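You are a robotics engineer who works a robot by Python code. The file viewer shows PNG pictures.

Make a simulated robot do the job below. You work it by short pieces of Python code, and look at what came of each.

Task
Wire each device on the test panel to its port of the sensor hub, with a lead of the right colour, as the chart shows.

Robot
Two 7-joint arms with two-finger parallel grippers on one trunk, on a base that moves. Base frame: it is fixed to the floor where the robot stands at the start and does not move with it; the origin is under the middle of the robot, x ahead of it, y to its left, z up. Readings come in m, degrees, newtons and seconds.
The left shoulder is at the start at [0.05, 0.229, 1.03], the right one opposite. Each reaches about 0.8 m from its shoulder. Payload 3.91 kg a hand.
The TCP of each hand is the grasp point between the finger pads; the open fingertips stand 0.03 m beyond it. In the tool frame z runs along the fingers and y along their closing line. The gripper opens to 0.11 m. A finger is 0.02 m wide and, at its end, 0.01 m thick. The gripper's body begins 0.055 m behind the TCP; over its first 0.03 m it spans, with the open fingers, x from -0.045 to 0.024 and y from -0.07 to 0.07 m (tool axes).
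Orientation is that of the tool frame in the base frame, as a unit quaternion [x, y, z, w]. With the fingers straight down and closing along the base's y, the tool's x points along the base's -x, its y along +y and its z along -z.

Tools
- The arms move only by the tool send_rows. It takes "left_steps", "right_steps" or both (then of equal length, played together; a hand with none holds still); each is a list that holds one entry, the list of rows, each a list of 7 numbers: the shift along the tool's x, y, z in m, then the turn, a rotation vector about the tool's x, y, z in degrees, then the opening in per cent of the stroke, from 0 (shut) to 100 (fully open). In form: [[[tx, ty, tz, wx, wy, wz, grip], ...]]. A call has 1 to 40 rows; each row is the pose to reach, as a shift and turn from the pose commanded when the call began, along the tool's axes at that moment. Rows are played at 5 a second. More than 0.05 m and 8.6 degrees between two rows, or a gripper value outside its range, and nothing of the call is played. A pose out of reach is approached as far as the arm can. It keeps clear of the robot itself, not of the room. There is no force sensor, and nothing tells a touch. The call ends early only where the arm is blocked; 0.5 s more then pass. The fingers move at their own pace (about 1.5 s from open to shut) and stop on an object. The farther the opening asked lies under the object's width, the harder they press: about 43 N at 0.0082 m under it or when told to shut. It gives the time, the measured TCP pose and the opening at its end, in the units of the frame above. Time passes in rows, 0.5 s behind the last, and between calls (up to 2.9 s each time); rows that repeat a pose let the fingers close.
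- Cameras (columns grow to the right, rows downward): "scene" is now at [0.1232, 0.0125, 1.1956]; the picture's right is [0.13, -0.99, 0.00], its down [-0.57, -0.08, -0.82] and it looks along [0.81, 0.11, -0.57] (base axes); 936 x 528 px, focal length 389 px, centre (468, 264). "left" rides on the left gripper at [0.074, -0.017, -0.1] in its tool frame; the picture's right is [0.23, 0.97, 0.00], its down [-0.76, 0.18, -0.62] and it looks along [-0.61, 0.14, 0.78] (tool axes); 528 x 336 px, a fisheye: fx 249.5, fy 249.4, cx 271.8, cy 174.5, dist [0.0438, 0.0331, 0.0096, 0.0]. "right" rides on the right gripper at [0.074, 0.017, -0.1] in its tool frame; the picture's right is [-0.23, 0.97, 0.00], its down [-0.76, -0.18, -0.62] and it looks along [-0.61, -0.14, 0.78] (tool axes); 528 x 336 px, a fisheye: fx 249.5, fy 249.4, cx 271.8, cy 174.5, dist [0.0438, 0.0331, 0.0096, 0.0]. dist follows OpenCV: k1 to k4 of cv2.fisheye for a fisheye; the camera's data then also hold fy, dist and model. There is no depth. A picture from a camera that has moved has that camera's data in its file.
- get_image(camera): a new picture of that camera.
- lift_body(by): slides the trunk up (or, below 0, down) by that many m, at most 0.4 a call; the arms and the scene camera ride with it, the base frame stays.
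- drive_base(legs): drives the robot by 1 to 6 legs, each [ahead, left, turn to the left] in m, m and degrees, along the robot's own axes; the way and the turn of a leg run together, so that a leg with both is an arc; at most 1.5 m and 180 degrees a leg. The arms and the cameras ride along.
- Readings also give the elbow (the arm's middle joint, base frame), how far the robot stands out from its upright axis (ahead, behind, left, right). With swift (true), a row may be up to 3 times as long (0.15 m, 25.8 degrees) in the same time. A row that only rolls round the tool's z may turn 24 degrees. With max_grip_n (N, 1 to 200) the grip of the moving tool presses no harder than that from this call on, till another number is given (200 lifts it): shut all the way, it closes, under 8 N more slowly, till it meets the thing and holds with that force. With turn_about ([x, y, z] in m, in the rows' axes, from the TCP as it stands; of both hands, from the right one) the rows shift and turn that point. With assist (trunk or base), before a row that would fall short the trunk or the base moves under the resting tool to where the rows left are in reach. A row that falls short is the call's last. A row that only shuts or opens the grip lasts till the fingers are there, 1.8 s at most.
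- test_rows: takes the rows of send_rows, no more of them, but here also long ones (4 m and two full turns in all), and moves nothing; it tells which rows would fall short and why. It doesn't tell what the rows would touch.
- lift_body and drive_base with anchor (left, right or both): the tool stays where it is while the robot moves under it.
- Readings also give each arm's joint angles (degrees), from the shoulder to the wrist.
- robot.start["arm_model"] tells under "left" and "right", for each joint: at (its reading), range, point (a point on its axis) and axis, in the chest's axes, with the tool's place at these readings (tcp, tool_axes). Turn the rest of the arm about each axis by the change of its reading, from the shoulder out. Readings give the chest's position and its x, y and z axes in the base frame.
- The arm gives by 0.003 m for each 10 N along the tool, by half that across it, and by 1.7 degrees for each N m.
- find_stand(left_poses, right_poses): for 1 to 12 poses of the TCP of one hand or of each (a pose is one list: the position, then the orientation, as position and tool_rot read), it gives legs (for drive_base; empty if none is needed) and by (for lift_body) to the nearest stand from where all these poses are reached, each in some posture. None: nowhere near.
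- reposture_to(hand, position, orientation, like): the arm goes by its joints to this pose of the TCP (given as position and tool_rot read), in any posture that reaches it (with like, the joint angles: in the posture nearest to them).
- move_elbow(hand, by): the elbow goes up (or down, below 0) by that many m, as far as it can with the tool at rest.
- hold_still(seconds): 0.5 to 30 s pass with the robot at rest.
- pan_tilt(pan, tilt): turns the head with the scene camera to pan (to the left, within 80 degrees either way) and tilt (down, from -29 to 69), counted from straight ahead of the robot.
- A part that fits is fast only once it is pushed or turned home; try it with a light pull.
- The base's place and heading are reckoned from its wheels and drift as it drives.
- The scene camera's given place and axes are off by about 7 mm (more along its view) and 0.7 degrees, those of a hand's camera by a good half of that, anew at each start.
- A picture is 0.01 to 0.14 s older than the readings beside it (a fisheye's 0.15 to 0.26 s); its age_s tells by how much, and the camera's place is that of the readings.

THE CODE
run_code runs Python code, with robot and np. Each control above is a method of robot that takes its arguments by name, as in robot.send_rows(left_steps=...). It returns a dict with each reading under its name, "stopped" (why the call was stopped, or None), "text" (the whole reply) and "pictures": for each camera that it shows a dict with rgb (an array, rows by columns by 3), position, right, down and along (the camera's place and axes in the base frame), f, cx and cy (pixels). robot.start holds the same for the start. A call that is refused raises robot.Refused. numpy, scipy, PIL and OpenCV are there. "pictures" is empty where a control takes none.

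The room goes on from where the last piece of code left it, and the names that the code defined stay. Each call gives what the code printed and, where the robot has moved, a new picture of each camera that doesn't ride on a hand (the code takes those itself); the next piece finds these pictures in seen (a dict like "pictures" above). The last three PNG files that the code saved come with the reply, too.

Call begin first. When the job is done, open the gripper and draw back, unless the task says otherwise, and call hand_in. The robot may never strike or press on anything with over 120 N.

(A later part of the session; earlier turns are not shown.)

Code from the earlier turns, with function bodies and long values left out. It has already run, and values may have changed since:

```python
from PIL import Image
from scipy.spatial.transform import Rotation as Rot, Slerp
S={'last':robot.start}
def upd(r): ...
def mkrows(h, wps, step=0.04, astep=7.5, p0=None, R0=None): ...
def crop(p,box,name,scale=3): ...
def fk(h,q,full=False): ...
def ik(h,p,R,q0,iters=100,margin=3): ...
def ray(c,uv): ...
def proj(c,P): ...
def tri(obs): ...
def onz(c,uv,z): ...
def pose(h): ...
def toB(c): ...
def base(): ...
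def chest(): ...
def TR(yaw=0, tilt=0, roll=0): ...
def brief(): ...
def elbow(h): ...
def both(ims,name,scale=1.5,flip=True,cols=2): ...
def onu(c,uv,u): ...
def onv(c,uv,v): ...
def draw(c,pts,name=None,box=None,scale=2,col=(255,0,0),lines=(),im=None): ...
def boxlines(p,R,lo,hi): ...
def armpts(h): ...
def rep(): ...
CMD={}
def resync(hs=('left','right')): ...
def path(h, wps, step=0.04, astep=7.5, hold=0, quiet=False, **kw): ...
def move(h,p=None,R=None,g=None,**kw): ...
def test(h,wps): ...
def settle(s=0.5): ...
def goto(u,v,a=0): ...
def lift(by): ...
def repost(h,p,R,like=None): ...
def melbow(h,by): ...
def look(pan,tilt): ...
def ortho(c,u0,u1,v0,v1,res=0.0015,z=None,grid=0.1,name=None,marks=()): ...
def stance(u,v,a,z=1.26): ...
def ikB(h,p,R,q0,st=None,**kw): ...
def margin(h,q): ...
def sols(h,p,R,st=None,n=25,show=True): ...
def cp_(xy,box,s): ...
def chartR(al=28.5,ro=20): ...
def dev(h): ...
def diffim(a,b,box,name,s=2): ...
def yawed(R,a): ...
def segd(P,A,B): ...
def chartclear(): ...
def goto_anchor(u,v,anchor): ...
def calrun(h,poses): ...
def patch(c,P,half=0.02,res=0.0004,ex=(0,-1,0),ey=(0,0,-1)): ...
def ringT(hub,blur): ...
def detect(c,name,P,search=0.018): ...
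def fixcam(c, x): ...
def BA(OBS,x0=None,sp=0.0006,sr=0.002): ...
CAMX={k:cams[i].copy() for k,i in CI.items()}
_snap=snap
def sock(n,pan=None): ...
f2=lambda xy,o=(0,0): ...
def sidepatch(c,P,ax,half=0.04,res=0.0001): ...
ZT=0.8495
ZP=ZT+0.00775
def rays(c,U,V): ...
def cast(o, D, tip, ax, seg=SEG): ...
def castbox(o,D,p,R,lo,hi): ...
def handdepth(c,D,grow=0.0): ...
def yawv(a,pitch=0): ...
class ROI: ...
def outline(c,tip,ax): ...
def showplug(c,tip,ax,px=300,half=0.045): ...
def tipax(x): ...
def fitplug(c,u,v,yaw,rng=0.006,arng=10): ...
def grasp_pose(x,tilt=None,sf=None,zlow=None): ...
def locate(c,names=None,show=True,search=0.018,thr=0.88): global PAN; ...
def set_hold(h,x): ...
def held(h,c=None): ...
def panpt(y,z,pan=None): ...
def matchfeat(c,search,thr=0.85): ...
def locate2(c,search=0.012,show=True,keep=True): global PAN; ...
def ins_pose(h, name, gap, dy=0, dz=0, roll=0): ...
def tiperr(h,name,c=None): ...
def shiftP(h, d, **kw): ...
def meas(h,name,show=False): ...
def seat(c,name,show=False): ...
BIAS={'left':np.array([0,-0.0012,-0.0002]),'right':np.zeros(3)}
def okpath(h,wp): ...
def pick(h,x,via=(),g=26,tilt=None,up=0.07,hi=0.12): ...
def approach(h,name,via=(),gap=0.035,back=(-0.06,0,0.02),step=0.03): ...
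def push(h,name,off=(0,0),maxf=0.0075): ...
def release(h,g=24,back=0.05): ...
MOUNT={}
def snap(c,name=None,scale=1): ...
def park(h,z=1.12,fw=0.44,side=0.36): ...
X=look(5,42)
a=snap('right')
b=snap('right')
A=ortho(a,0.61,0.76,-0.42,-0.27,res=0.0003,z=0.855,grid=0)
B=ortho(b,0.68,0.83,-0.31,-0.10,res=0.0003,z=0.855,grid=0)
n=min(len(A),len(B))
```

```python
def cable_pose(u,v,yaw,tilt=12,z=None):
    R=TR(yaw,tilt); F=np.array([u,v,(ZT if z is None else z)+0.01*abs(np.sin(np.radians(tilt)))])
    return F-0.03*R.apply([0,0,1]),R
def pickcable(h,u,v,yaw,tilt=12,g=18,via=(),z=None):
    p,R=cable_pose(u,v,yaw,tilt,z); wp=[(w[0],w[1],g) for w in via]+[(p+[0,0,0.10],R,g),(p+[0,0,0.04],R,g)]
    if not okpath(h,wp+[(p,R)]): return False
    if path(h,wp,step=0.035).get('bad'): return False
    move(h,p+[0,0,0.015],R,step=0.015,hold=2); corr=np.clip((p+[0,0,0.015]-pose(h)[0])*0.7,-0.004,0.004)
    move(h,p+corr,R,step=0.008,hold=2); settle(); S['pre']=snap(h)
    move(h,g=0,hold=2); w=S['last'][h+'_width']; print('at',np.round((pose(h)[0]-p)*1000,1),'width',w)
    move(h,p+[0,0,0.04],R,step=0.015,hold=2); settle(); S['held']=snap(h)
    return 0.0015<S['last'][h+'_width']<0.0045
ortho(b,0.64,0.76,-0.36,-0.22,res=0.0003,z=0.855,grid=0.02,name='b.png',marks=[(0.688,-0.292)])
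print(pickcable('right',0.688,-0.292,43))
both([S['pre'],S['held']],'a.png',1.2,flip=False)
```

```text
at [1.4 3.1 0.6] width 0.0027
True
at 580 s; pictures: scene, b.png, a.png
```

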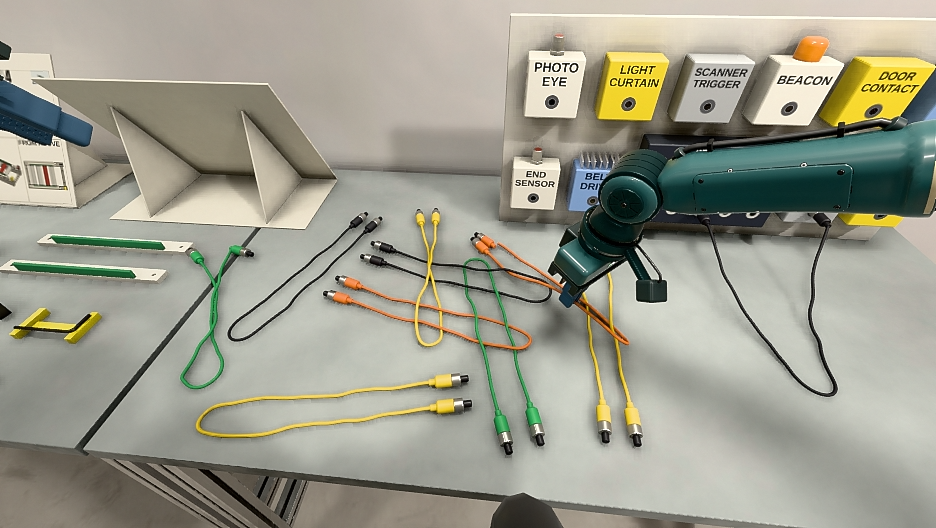

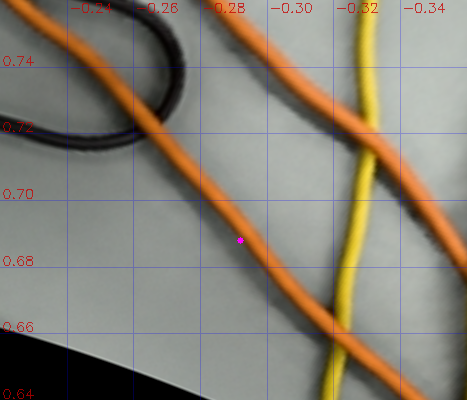

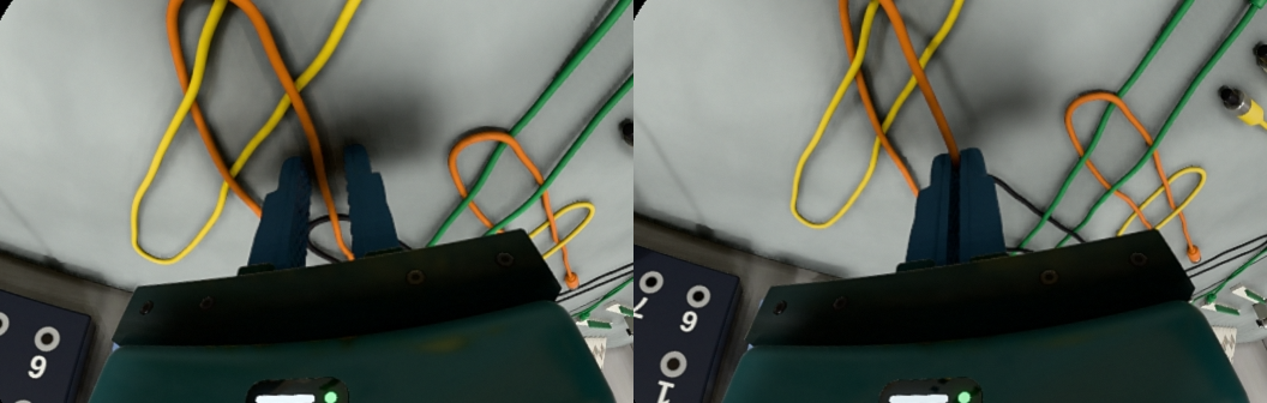

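```python
move('right',[0.68,-0.33,1.08],TR(43,25),step=0.02,hold=2); a=snap('scene')
move('right',[0.69,-0.34,1.26],TR(43,40),step=0.02,hold=2); 
crop(a,(300,60,800,480),'a.png',1.5)
```

```text
at 585 s; pictures: scene, a.png
```

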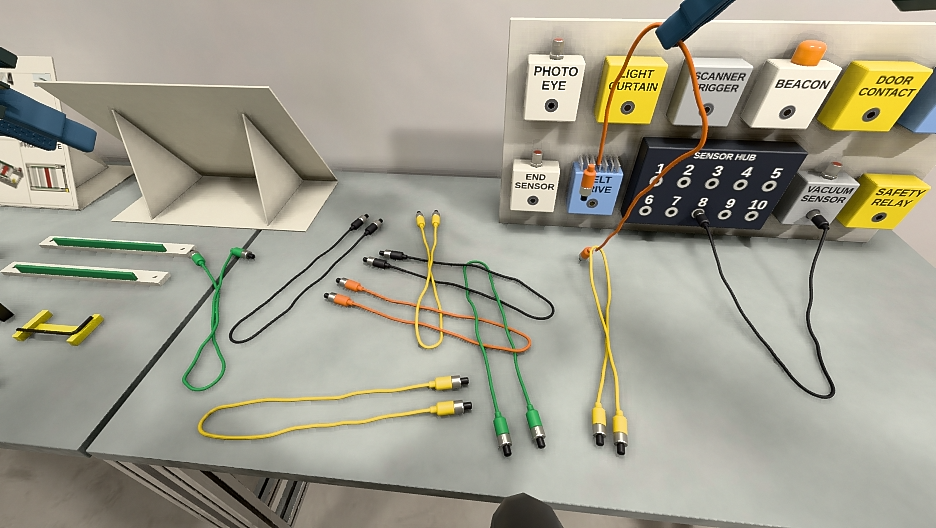

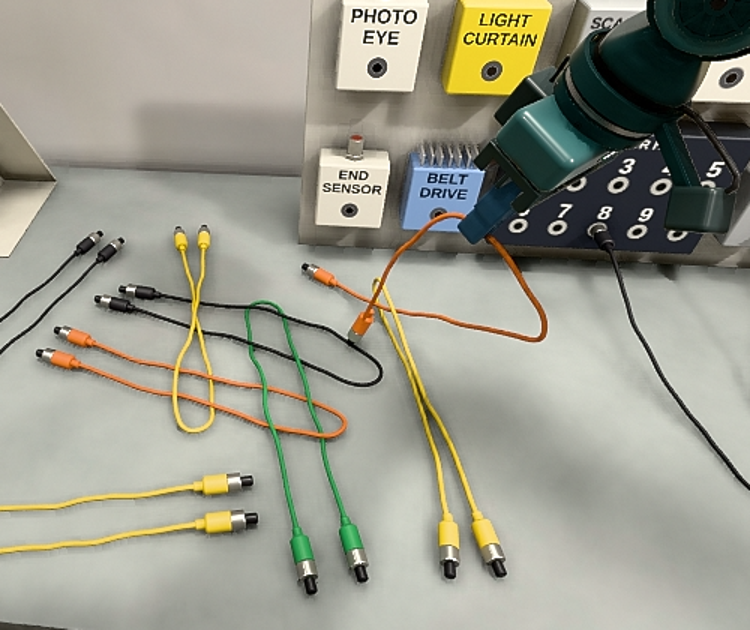

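```python
move('right',[0.74,-0.36,1.42],TR(30,55),step=0.02,hold=5); a=snap('scene'); crop(a,(480,100,760,380),'a.png',2.5)
```

```text
at 591 s; pictures: scene, a.png
```

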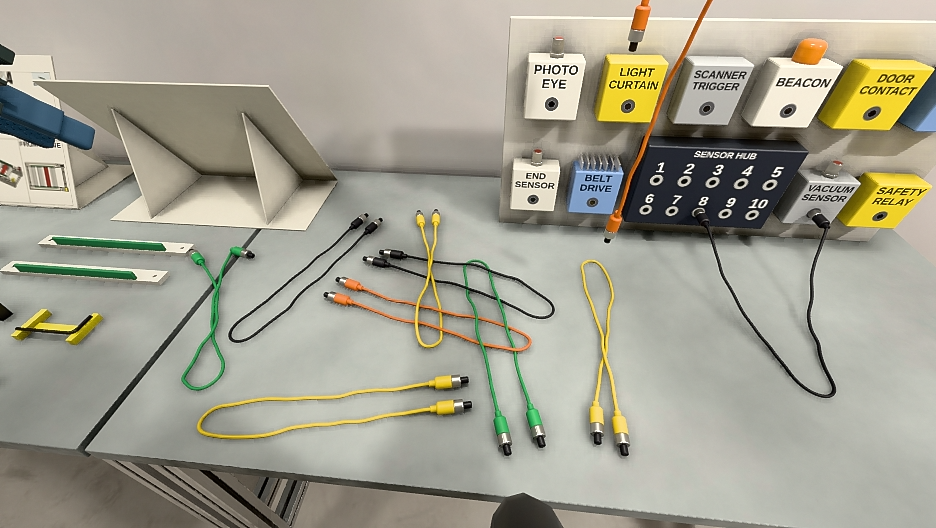

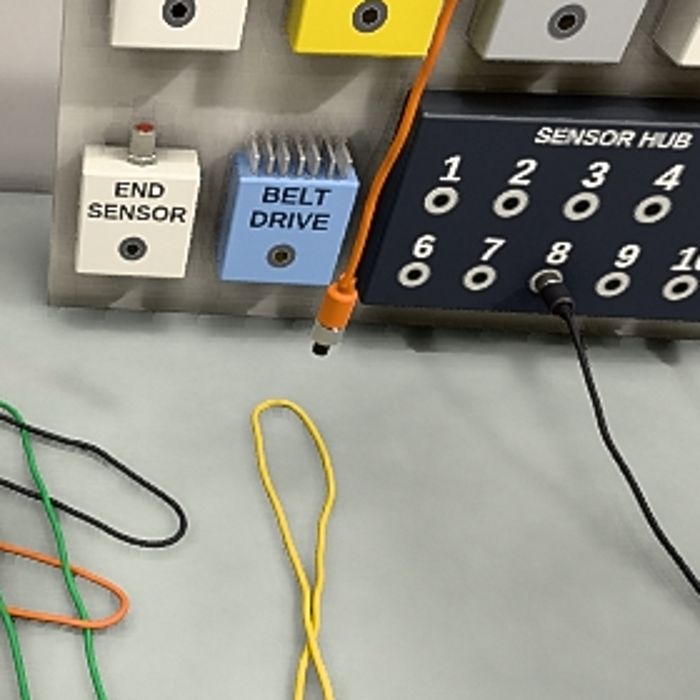

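```python
move('right',[0.60,-0.36,1.42],TR(40,50),step=0.02)
goto(0.14,-0.42,0); move('right',[0.555,-0.41,1.40],TR(70,50),step=0.02,hold=12)
wp=[([0.55,-0.41,1.31],TR(75,48)),([0.545,-0.48,1.24],TR(80,42)),([0.53,-0.66,1.07],TR(85,30)),([0.52,-0.83,0.90],TR(88,15)),([0.52,-0.86,0.886],TR(88,15))]
if okpath('right',wp): path('right',wp,step=0.014,hold=1)
X=look(-10,42)
```

```text
at 616 s; pictures: scene
```

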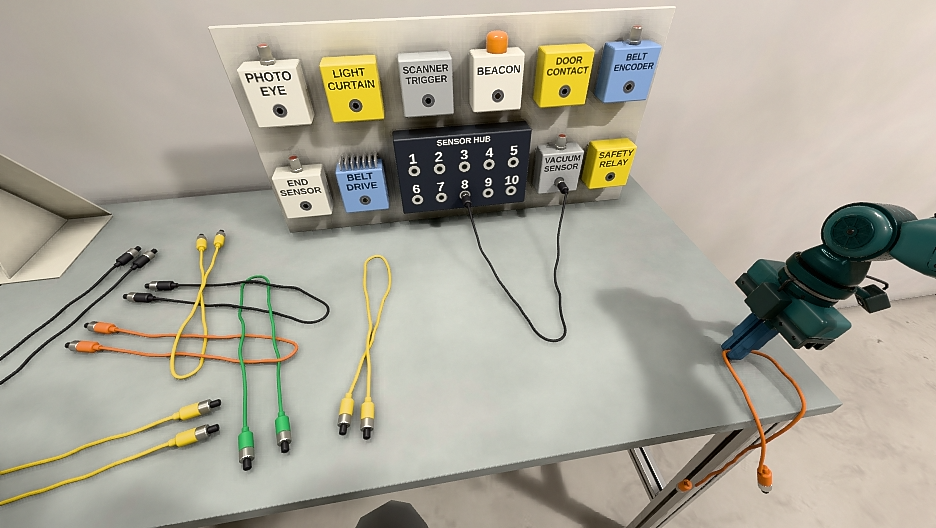

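```python
path('right',[([0.48,-0.82,0.98],TR(80,20)),([0.44,-0.78,1.20],TR(60,35)),([0.52,-0.70,1.42],TR(30,55)),([0.74,-0.50,1.42],TR(10,55))],step=0.018,hold=15)
print(S['last']['right_width']); X=look(-10,30)
```

```text
0.0027
at 634 s; pictures: scene
```

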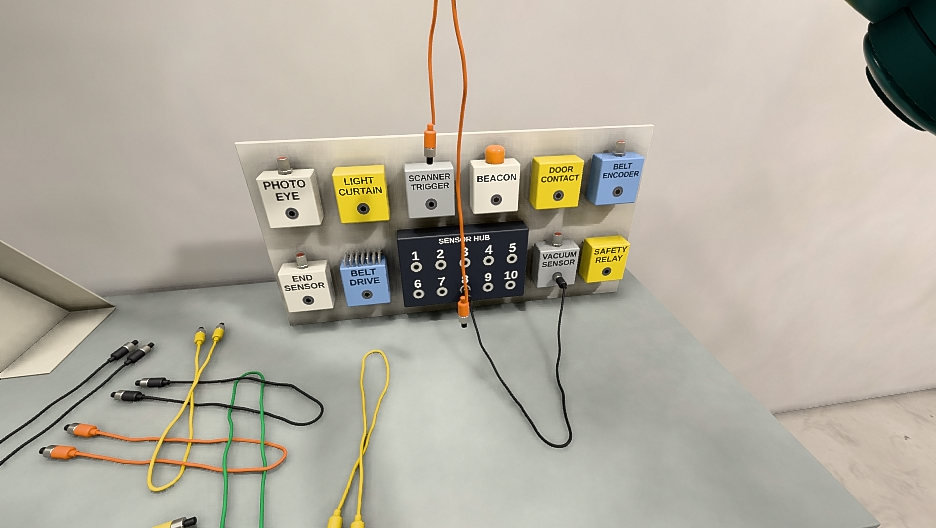

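```python
move('right',[0.78,-0.45,1.38],TR(0,50),step=0.012,hold=8)
path('right',[([0.775,-0.45,1.33],TR(0,48)),([0.70,-0.45,1.23],TR(0,42))],step=0.014,hold=1); a=snap('scene')
path('right',[([0.62,-0.46,1.08],TR(0,32))],step=0.016,hold=1); b=snap('scene')
both([a['rgb'][180:,250:700],b['rgb'][180:,250:700]],'a.png',1.2,flip=False)
```

```text
at 646 s; pictures: scene, a.png
```

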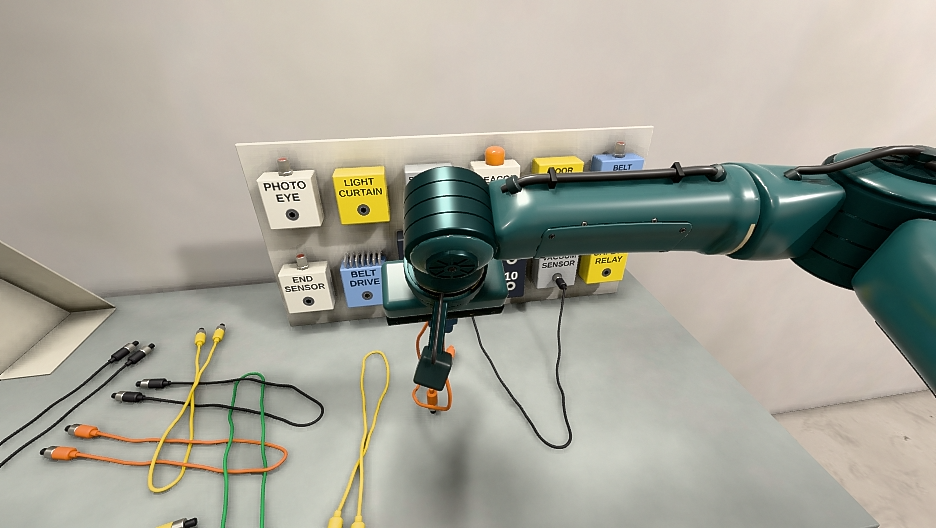

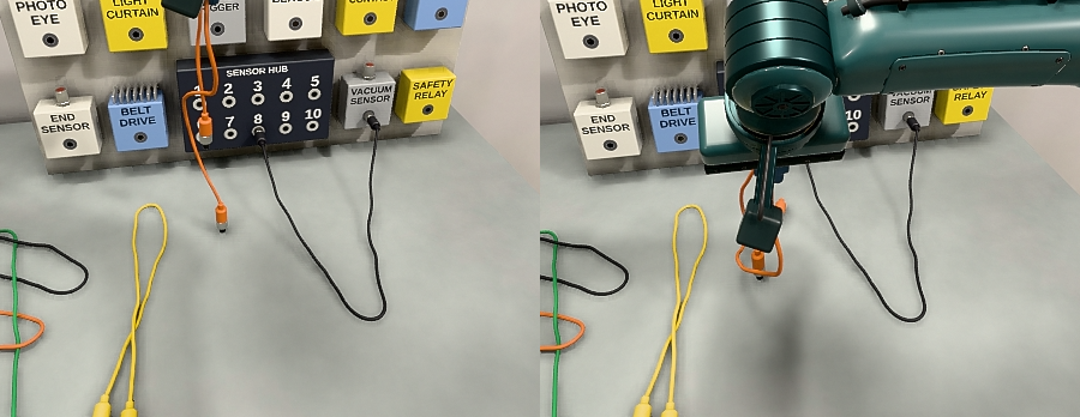

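```python
path('right',[([0.56,-0.46,0.98],TR(0,25)),([0.53,-0.46,0.89],TR(0,20))],step=0.014,hold=2); settle()
c=snap('right','a.png',1.3); X=look(-10,42)
```

```text
at 655 s; pictures: scene, a.png
```

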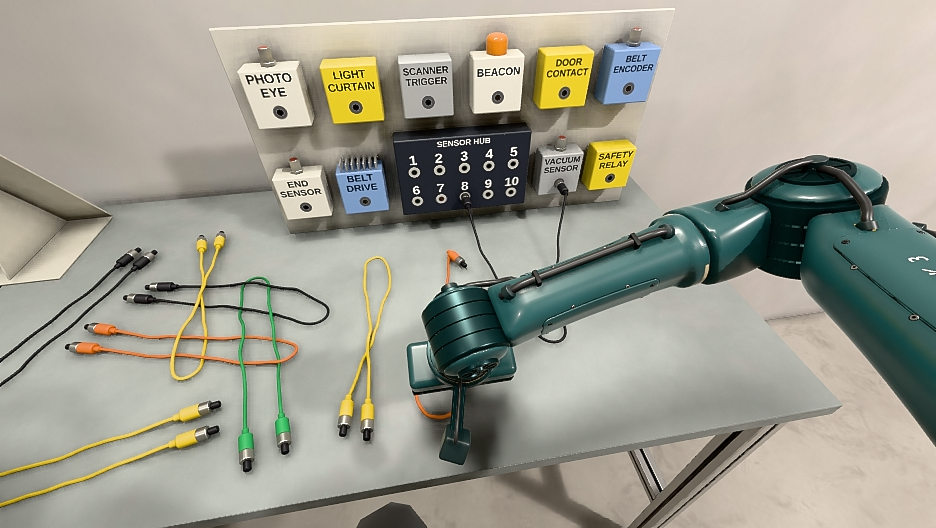

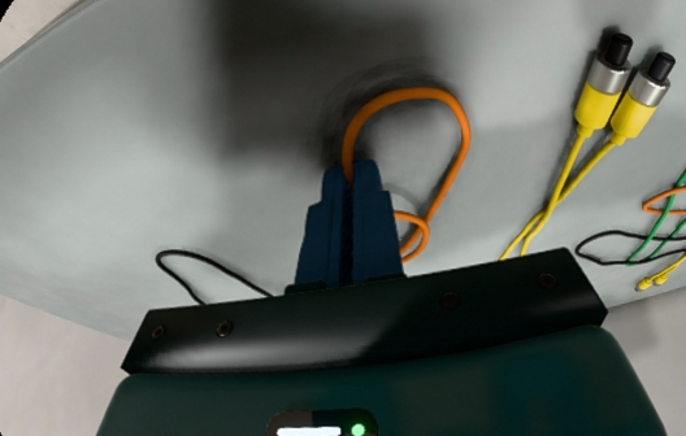

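```python
move('right',g=22,hold=1); move('right',[0.52,-0.46,1.0],step=0.025); path('right',[park('right',1.15)])
X=snap('scene'); locate2(X)
ortho(X,0.42,0.92,-0.75,-0.25,res=0.0007,name='a.png',z=ZP,grid=0.05);
```

```text
panel [ 0.8911 -0.5272  0.0001 -0.3349] (89, 89, 0.05)
at 659 s; pictures: scene, a.png
```

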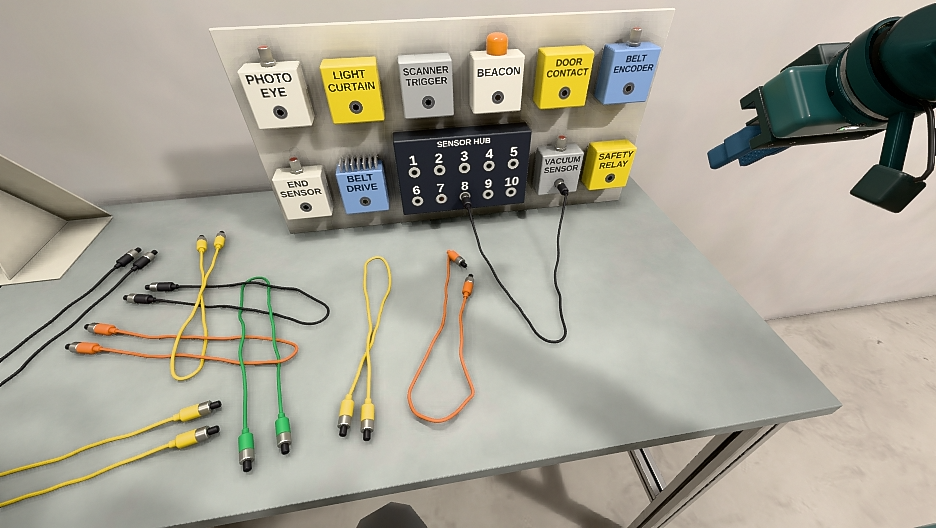

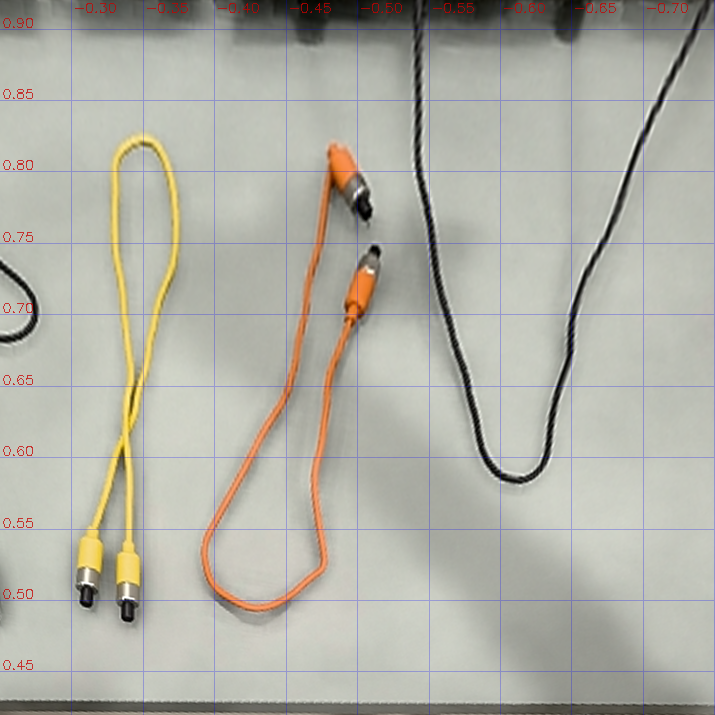

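```python
x,f=fitplug(X,0.722,-0.503,-20); print(x,f); h='right'
if pick(h,x):
    both([showplug(X,*tipax(x),300),showplug(S['pre'],*tipax(x),300),showplug(S['held'],*held(h),300)],'b.png',1,flip=False,cols=3)
    approach(h,'10',via=[([0.72,-0.56,0.99],TR(-5,40))])
    draw(S['c'],[sock('10')],'a.png',scale=1.5,lines=outline(S['c'],*held(h)));
```

```text
[  0.7194  -0.5035 -19.2013] 37.030752659561664
at [-0.6 -1.5  1.4] width 0.0145 elbow [ 0.49 -0.73  1.12]
hold [-22.2   0.   48.5] width 0.0145
panel [ 0.8914 -0.527   0.0001 -0.2783] (8, 8, 0.07)
tip [-33.6   2.    0. ] elbow [ 0.46 -0.8   1.16]
at 671 s; pictures: scene, b.png, a.png
```

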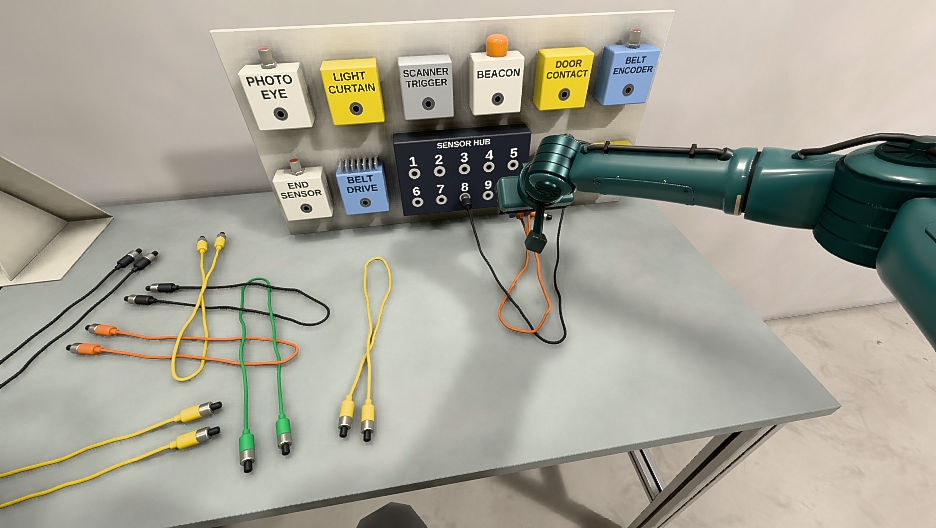

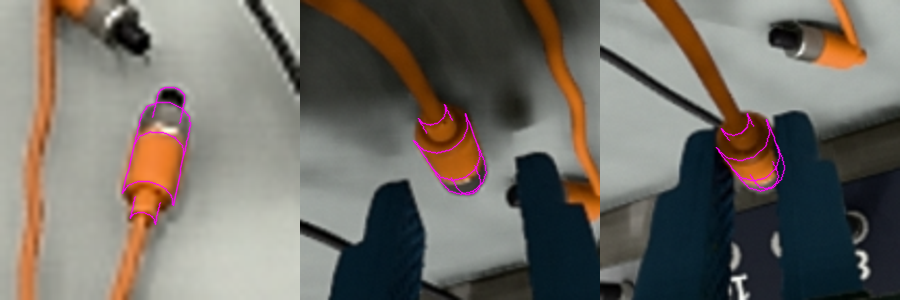

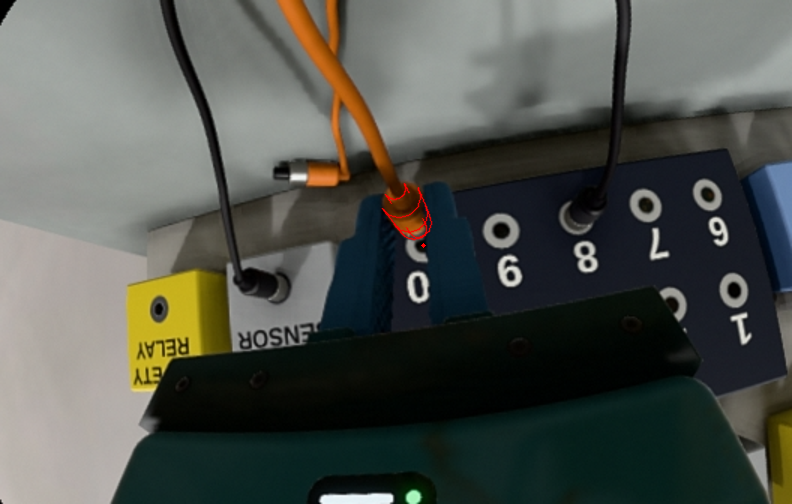

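```python
def finish(h,name,off=(0,0)):
    if not push(h,name,off): return False
    d0=S['e'][0]; shiftP(h,[-0.0032,0,0],hold=1,quiet=True); e,ok=meas(h,name); print('pull',np.round(e*1000,1),dev(h))
    good=e[0]>d0-0.0016
    shiftP(h,[0.0075,0,0],hold=1,quiet=True); shiftP(h,[-0.005,0,0],hold=1,quiet=True); e,ok=meas(h,name); print('rest',np.round(e*1000,1),dev(h))
    if good and e[0]>0.007: release(h); return True
    print('CHECK'); return False
if finish('right','10'):
    p,R=CMD['right']; path('right',[(p+[-0.06,0,0.08],R),park('right',1.15)])
X=snap('scene'); locate2(X); print(seat(X,'10')[0])
ortho(X,0.5,0.96,-0.85,-0.40,res=0.0007,name='a.png',z=ZP-0.004,grid=0.05);
```

```text
[[-3.2, 0.7, -0.1], [1.3, -0.4, -0.7, 0.7], [4.0, -0.3, -0.7, 1.0], [5.0, -0.3, -0.7, 3.0], [6.2, -0.4, -0.8, 4.8], [10.1, -0.4, -0.8, 3.9], [10.6, -0.4, -0.8, 6.4], [10.6, -0.4, -0.8, 9.4]]
HOME (array([-0.4,  2.3, -1.5]), array([-0.09,  0.37, -0.11]), 0.0145)
pull [10.6 -0.4 -0.8] (array([ 2.7,  2.2, -1.7]), array([ 0.04, -0.13, -0.04]), 0.0145)
rest [10.7 -0.4 -0.7] (array([ 0.3,  2.1, -1.6]), array([-0.04,  0.25,  0.03]), 0.0145)
panel [ 0.8915 -0.5268 -0.0004 -0.2777] (88, 88, 0.06)
0.012
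at 689 s; pictures: scene, a.png
```

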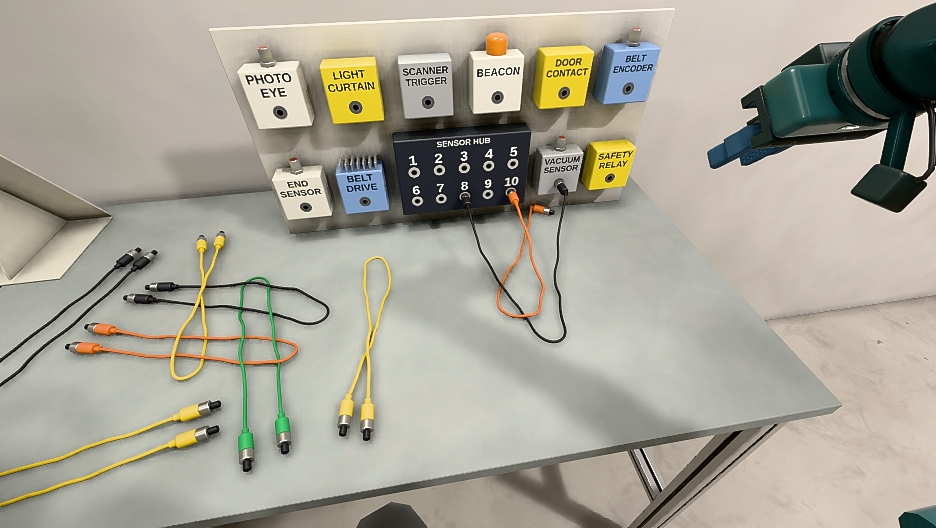

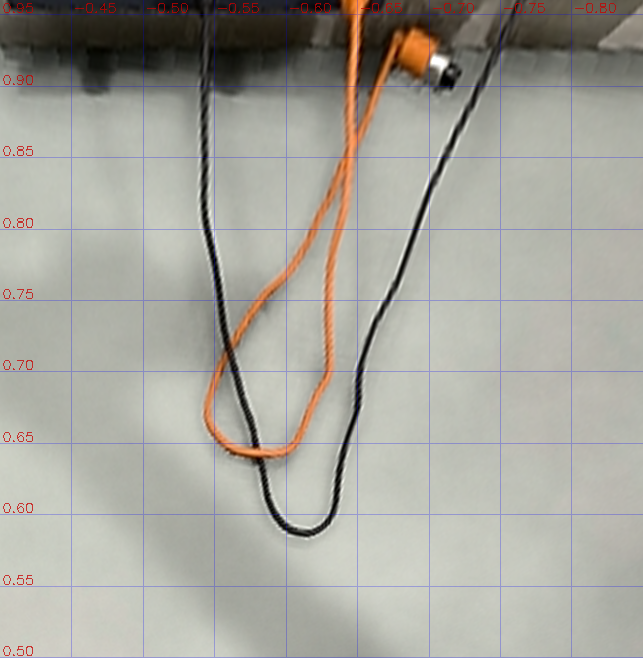

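```python
BIAS['right']=np.array([0,-0.0004,-0.0006])
def dropcable(h,g=20,up=0.10):
    move(h,g=g,hold=1); move(h,CMD[h][0]+[0,0,up],step=0.025)
if pickcable('right',0.672,-0.5435,0,g=16):
    path('right',[([0.68,-0.45,0.91],TR(-25,12)),([0.68,-0.425,0.885],TR(-40,12))],step=0.015,hold=1); dropcable('right')
    path('right',[park('right',1.15)])
X=snap('scene'); ortho(X,0.5,0.96,-0.75,-0.30,res=0.0008,name='a.png',z=ZP-0.004,grid=0.05);
```

```text
at [-0.7 -1.   0.5] width 0.0033
at 705 s; pictures: scene, a.png
```

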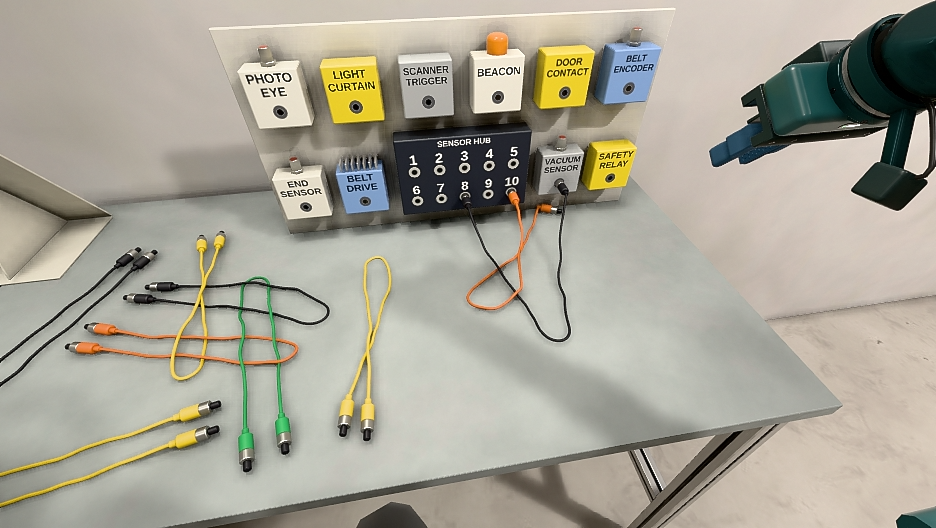

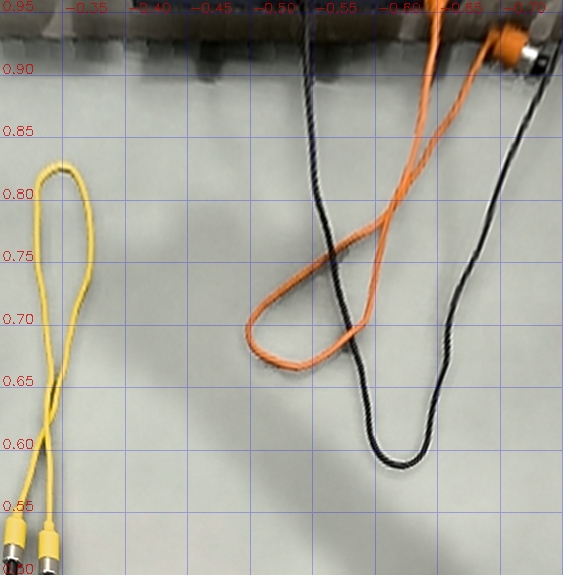

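```python
if pickcable('right',0.735,-0.533,-55,g=16):
    path('right',[([0.70,-0.49,0.93],TR(-50,14)),([0.70,-0.47,1.10],TR(-40,25)),([0.72,-0.47,1.20],TR(-25,35))],step=0.015,hold=5)
X=snap('scene'); crop(X,(350,100,650,380),'a.png',2.2); print(S['last']['right_width'])
```

```text
at [0.8 0.5 0.3] width 0.0031
0.0028
at 719 s; pictures: scene, a.png
```

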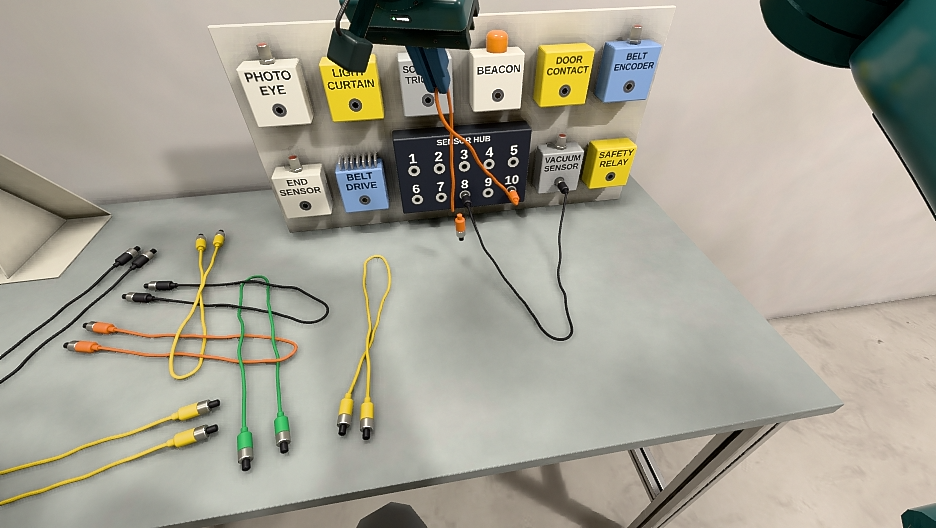

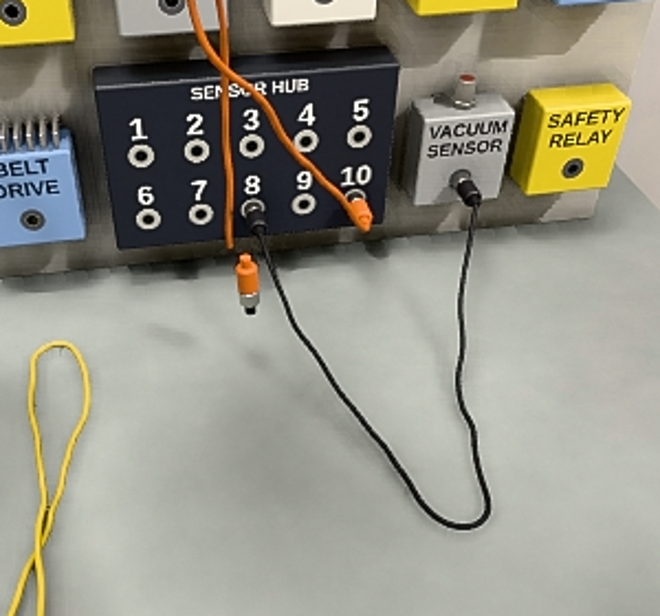

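```python
path('right',[([0.74,-0.47,1.18],TR(10,30)),([0.70,-0.49,1.12],TR(15,28)),([0.60,-0.53,1.0],TR(18,20)),([0.53,-0.56,0.90],TR(20,15))],step=0.013,hold=3)
X=snap('scene'); c=snap('right','b.png',1.2)
ortho(X,0.5,0.96,-0.75,-0.30,res=0.0008,name='a.png',z=ZP,grid=0.05);
```

```text
at 730 s; pictures: scene, b.png, a.png
```

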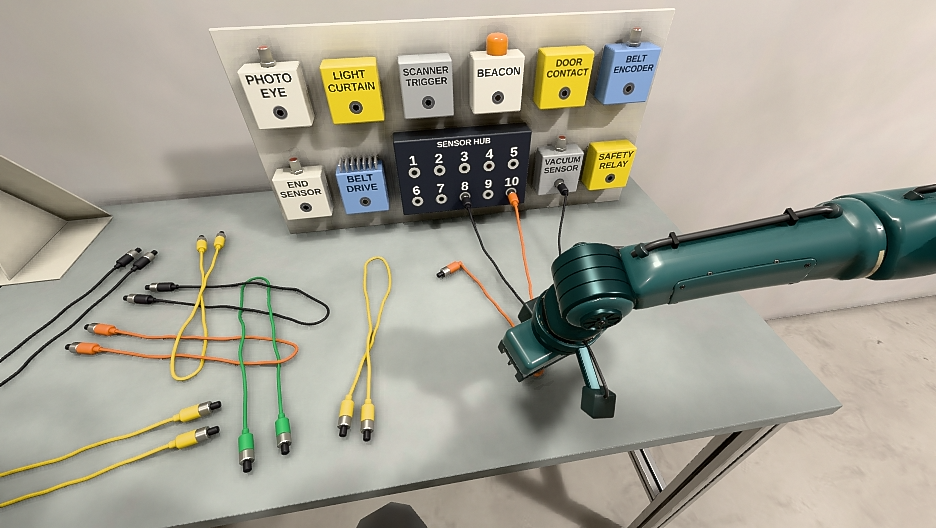

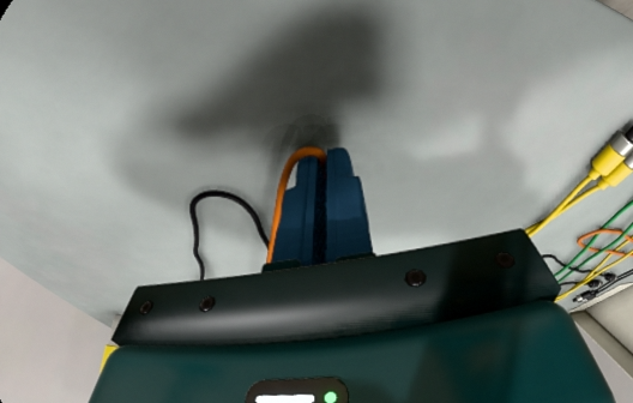

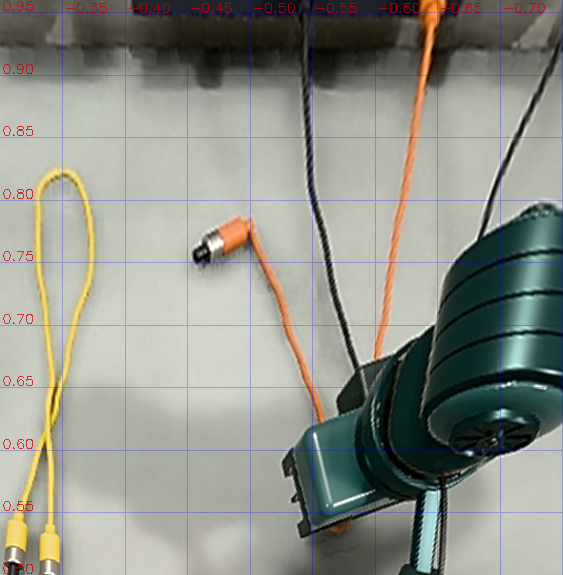

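```python
move('right',[0.53,-0.56,0.884],hold=1); dropcable('right',g=14); path('right',[park('right',1.15)]); settle(1)
X=snap('scene'); ortho(X,0.5,0.96,-0.75,-0.30,res=0.0008,name='a.png',z=ZP,grid=0.05);
```

```text
at 736 s; pictures: scene, a.png
```

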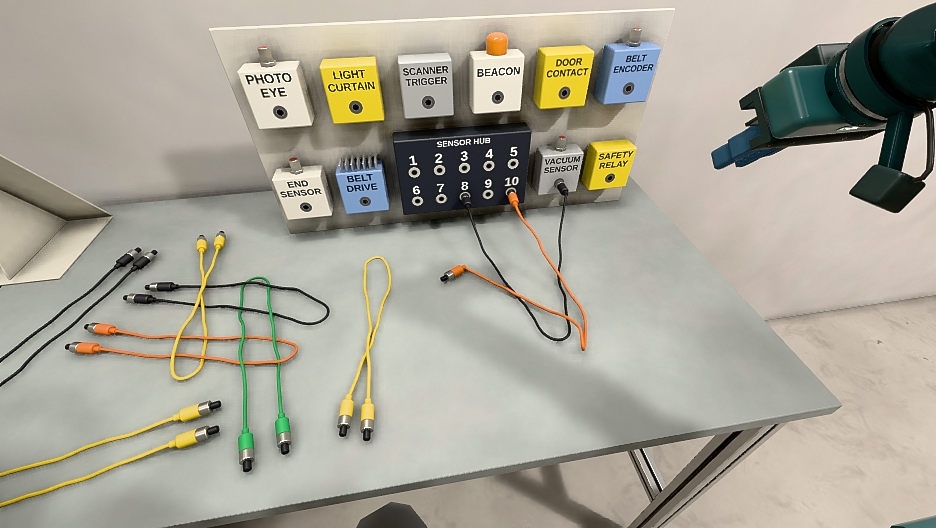

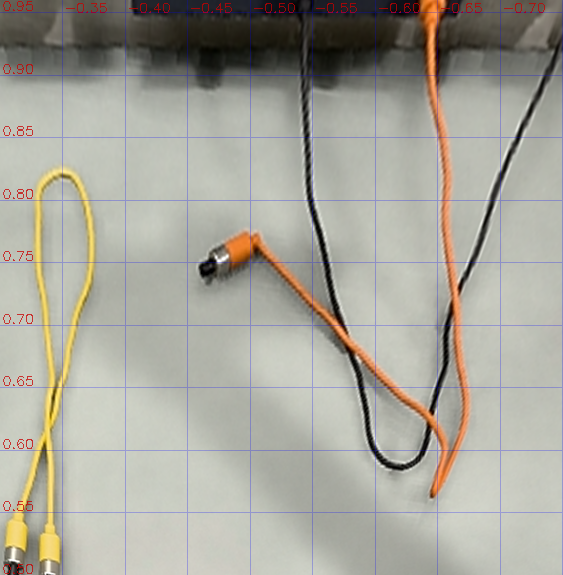

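```python
def replace(h,x,to,flip=False,via=(),mid=(),g=24):
    # upright grip at the plug's middle; flip: the camera on the tip's side
    def gp(x):
        R=TR(x[2]+(180 if flip else 0),0); return np.array([x[0],x[1],ZT+0.0305])-0.003*yawv(x[2]),R
    p,R=gp(x); p2,R2=gp(to); n=max(1,int(np.ceil(abs(to[2]-x[2])/45)))
    wp=[(w[0],w[1],g) for w in via]+[(p+[0,0,0.12],R,g),(p+[0,0,0.04],R,g)]
    w2=[(p+[0,0,0.04],R)]+[(p+(p2-p)*k/n+[0,0,0.05],TR(x[2]+(to[2]-x[2])*k/n+(180 if flip else 0),0)) for k in range(1,n+1)]
    if not okpath(h,wp+[(p,R)]+w2+[(p2,R2)]): return False
    path(h,wp,step=0.035); move(h,p+[0,0,0.018],R,step=0.015,hold=2); corr=np.clip((p+[0,0,0.018]-pose(h)[0])*0.7,-0.004,0.004)
    move(h,p+corr,R,step=0.008,hold=1); move(h,g=0,hold=2); w=S['last'][h+'_width']; print('width',w)
    if not 0.0125<w<0.0155: print('BAD GRIP'); return False
    path(h,w2,step=0.02,astep=6); move(h,p2+corr+[0,0,0.0005],R2,step=0.012,hold=4)
    move(h,g=18,hold=3); move(h,g=24,hold=1); move(h,p2+[0,0,0.10],R2,step=0.02); return True
x,f=fitplug(X,0.757,-0.484,120); print(x,f)
if replace('right',x,[0.70,-0.43,45],via=[([0.68,-0.6,1.05],TR(60,20))]): path('right',[park('right',1.15)]); settle(1)
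X=snap('scene'); ortho(X,0.5,0.96,-0.75,-0.30,res=0.0008,name='a.png',z=ZP,grid=0.05);
```

```text
[  0.7555  -0.4846 118.16  ] 56.77937859198424
width 0.0146
at 756 s; pictures: scene, a.png
```

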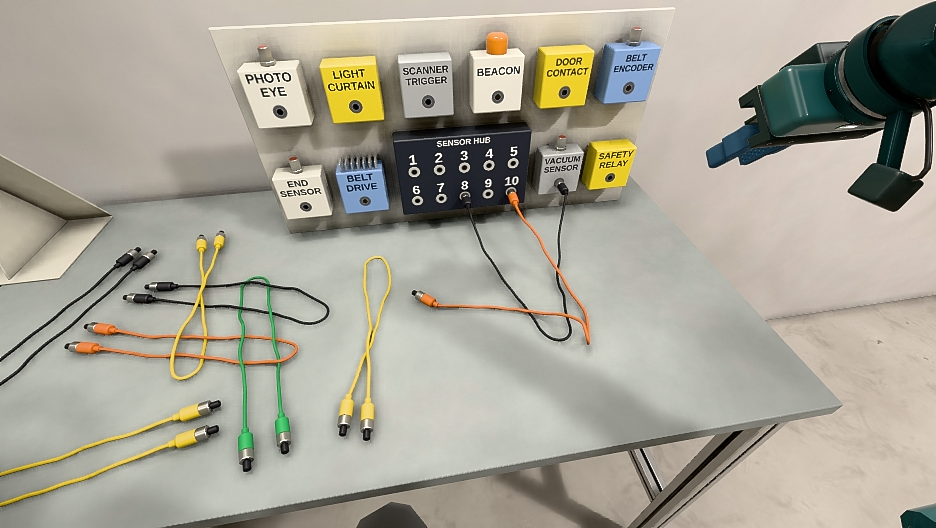

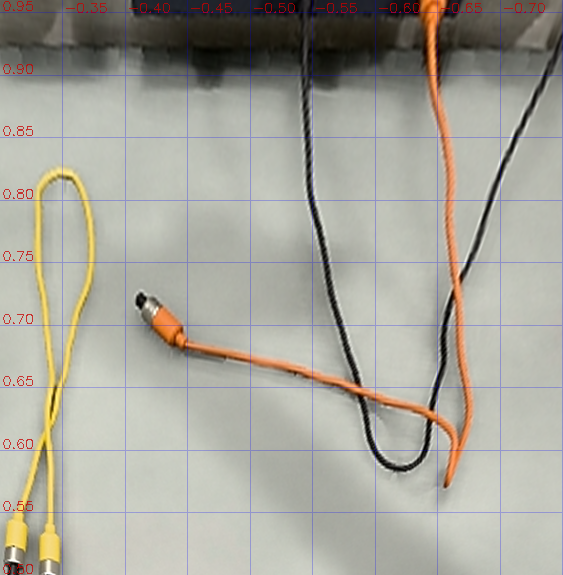

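```python
def getplug(h,u,v,yaw,via=(),X=None,**kw):
    if X is None: X=snap('scene')
    x,f=fitplug(X,u,v,yaw); print('plug',x,round(f,1))
    ok=pick(h,x,via,**kw)
    ims=[showplug(X,*tipax(x),240)]
    if ok: ims+=[showplug(S['pre'],*tipax(x),240),showplug(S['held'],*held(h),240)]
    both(ims,'b.png',1,flip=False,cols=3); return ok
def retreat(h,z=1.15):
    p,R=CMD[h]; return path(h,[(p+[-0.06,0,0.08],R),park(h,max(z,p[2]+0.08))])
goto(0.18,-0.28,0); X=look(-10,40); locate2(X)
h,name='right','DRIVE'
if getplug(h,0.703,-0.428,42,X=X):
    if approach(h,name,via=[([0.72,-0.38,0.99],TR(15,40))]):
        draw(S['c'],[sock(name)],'a.png',scale=1.2,lines=outline(S['c'],*held(h)))
        if finish(h,name): retreat(h)
```

```text
panel [ 0.8895 -0.5274  0.0001 -0.3519] (88, 88, 0.06)
plug [ 0.7004 -0.4298 45.1643] 59.0
at [-1.  -1.8  1.3] width 0.0143 elbow [ 0.43 -0.75  1.14]
hold [-23.9   0.   49.6] width 0.0142
panel [ 0.8898 -0.5272 -0.0006 -0.4628] (9, 9, 0.09)
tip [-37.6  -1.3  -0.5] elbow [ 0.53 -0.6   1.16]
[[-4.5, 0.8, 0.2], [1.1, -0.5, 0.4, 0.9], [2.8, -0.5, 0.2, 2.2], [5.0, -0.5, 0.2, 3.0], [6.2, -0.3, 0.1, 4.8], [9.1, -0.2, 0.1, 4.9], [10.9, -0.2, -0.0, 6.1], [10.9, -0.1, 0.0, 9.1]]
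HOME (array([-1.9, -0.3,  1.3]), array([-0.2 ,  0.05, -0.25]), 0.0142)
pull [10.8 -0.6 -0.5] (array([ 1.8, -0.8, -0.8]), array([-0.15, -0.33, -0.22]), 0.0142)
rest [10.9 -0.5 -0.6] (array([-0.7, -0.8, -0.7]), array([-0.2 , -0.21, -0.36]), 0.0142)
at 789 s; pictures: scene, b.png, a.png
```

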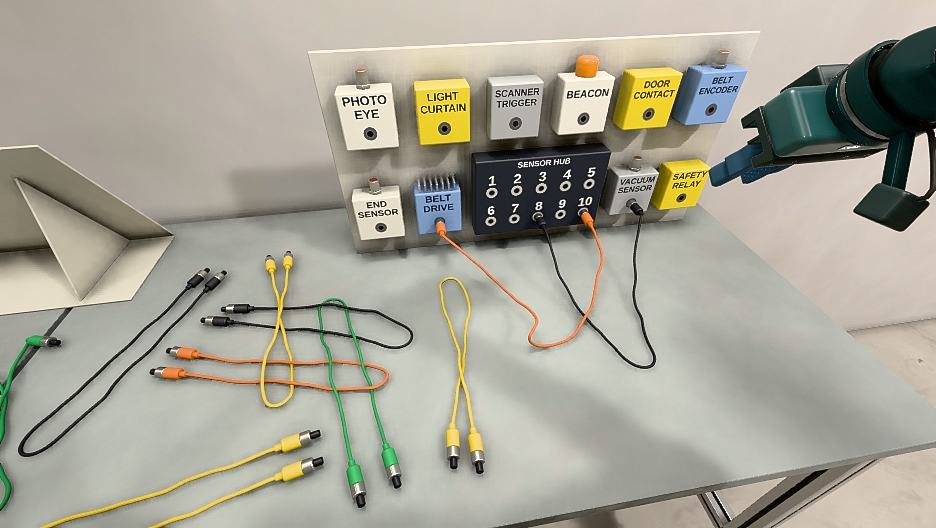

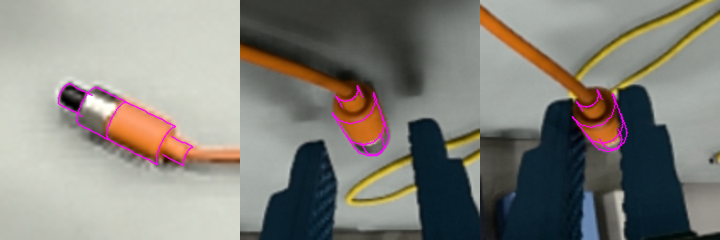

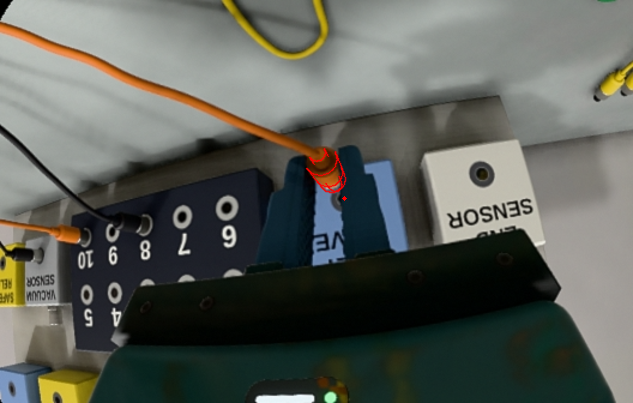

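```python
path('right',[park('right',1.2,0.42,0.36)]); path('left',[park('left',1.2,0.42,0.36)])
goto(0.10,0.12,0); X=look(-15,42); locate2(X)
xa,f=fitplug(X,0.565,-0.127,-80); xb,f=fitplug(X,0.530,-0.135,-78); print(xa,xb)
both([showplug(X,*tipax(x),200) for x in (xa,xb)],'b.png',1,flip=False)
for h,x in (('right',xa),('left',xb)):
    p,R=grasp_pose(x); print(test(h,[(p+[0,0,0.12],R),(p,R)])); sols(h,p,R,n=10)
brief()
```

```text
panel [ 0.8883 -0.5297 -0.     -0.402 ] (57, 57, 0.05)
[  0.5586  -0.1258 -78.0901] [  0.5241  -0.1337 -78.5008]
every row is in reach
  m 15 [  95.   23. -126.   98.   72.  -92.  157.] elbow [ 0.4424 -0.2185  1.1932]
  m 8 [  78.   30. -104.   98.   57. -107.  150.] elbow [ 0.4229 -0.2496  1.121 ]
  m 3 [  72.   31.  -95.   98.   51. -112.  146.] elbow [ 0.4128 -0.2541  1.0928]
every row is in reach
  m 17 [ 59.  -6. -82.  75.  58. -52.  -2.] elbow [0.412  0.2956 1.0255]
  m 17 [ 56.  -6. -78.  75.  56. -54.  -4.] elbow [0.4044 0.2932 1.0139]
  m 17 [ 55.  -6. -77.  75.  55. -55.  -4.] elbow [0.4027 0.2926 1.0116]
t 795.8 stopped None base [0.0986 0.1152 0.3   ] chest z 1.1815 head [-15.0, 42.0]
  left [0.5157 0.4758 1.2008] yaw,tilt,roll [ 0.3 40.1  0.1] w 0.0262 q [96.7, 82.8, -61.3, 123.4, 84.3, -88.6, 39.5]
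  right [ 0.5195 -0.2443  1.2006] yaw,tilt,roll [ 0.2 40.  -0.2] w 0.0267 q [110.7, 84.0, -76.3, 123.3, 85.2, -86.5, 39.1]
at 796 s; pictures: scene, b.png
```

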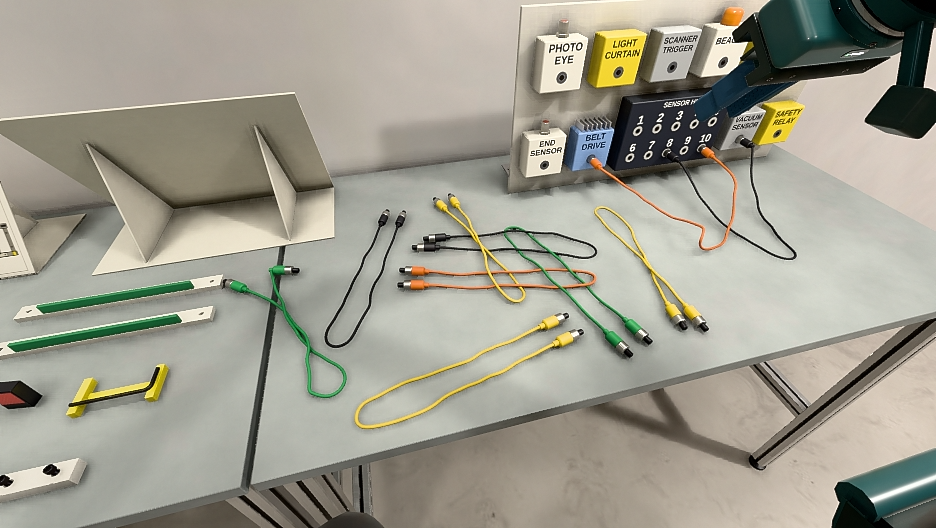

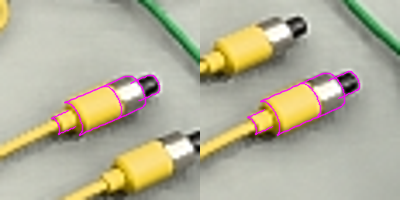

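```python
if getplug('right',*xa,X=X):
    path('right',[([0.60,-0.17,0.98],TR(-55,40)),([0.66,-0.27,1.03],TR(-10,40))],step=0.02,hold=2); settle()
X=snap('scene'); x2,f=fitplug(X,*xb); print(x2,f); brief()
both([showplug(X,*tipax(x2),200)],'a.png',1,flip=False,cols=1)
```

```text
plug [  0.5587  -0.1259 -77.9637] 60.4
at [-0.1  0.2  0.4] width 0.0141 elbow [ 0.44 -0.23  1.18]
hold [-23.    0.   47.8] width 0.0141
[  0.5217  -0.123  -55.1981] 7.190342300857346
t 809.0 stopped None base [0.0986 0.1152 0.3   ] chest z 1.1799 head [-15.0, 42.0]
  left [0.5161 0.4741 1.201 ] yaw,tilt,roll [ 0.4 39.9  0.1] w 0.0262 q [98.2, 82.7, -62.6, 123.3, 84.5, -88.6, 39.5]
  right [ 0.6611 -0.2704  1.0294] yaw,tilt,roll [-9.8 40.3  0.1] w 0.0142 q [114.9, 66.8, -122.3, 102.7, 63.7, -52.2, 57.4]
at 809 s; pictures: scene, b.png, a.png
```

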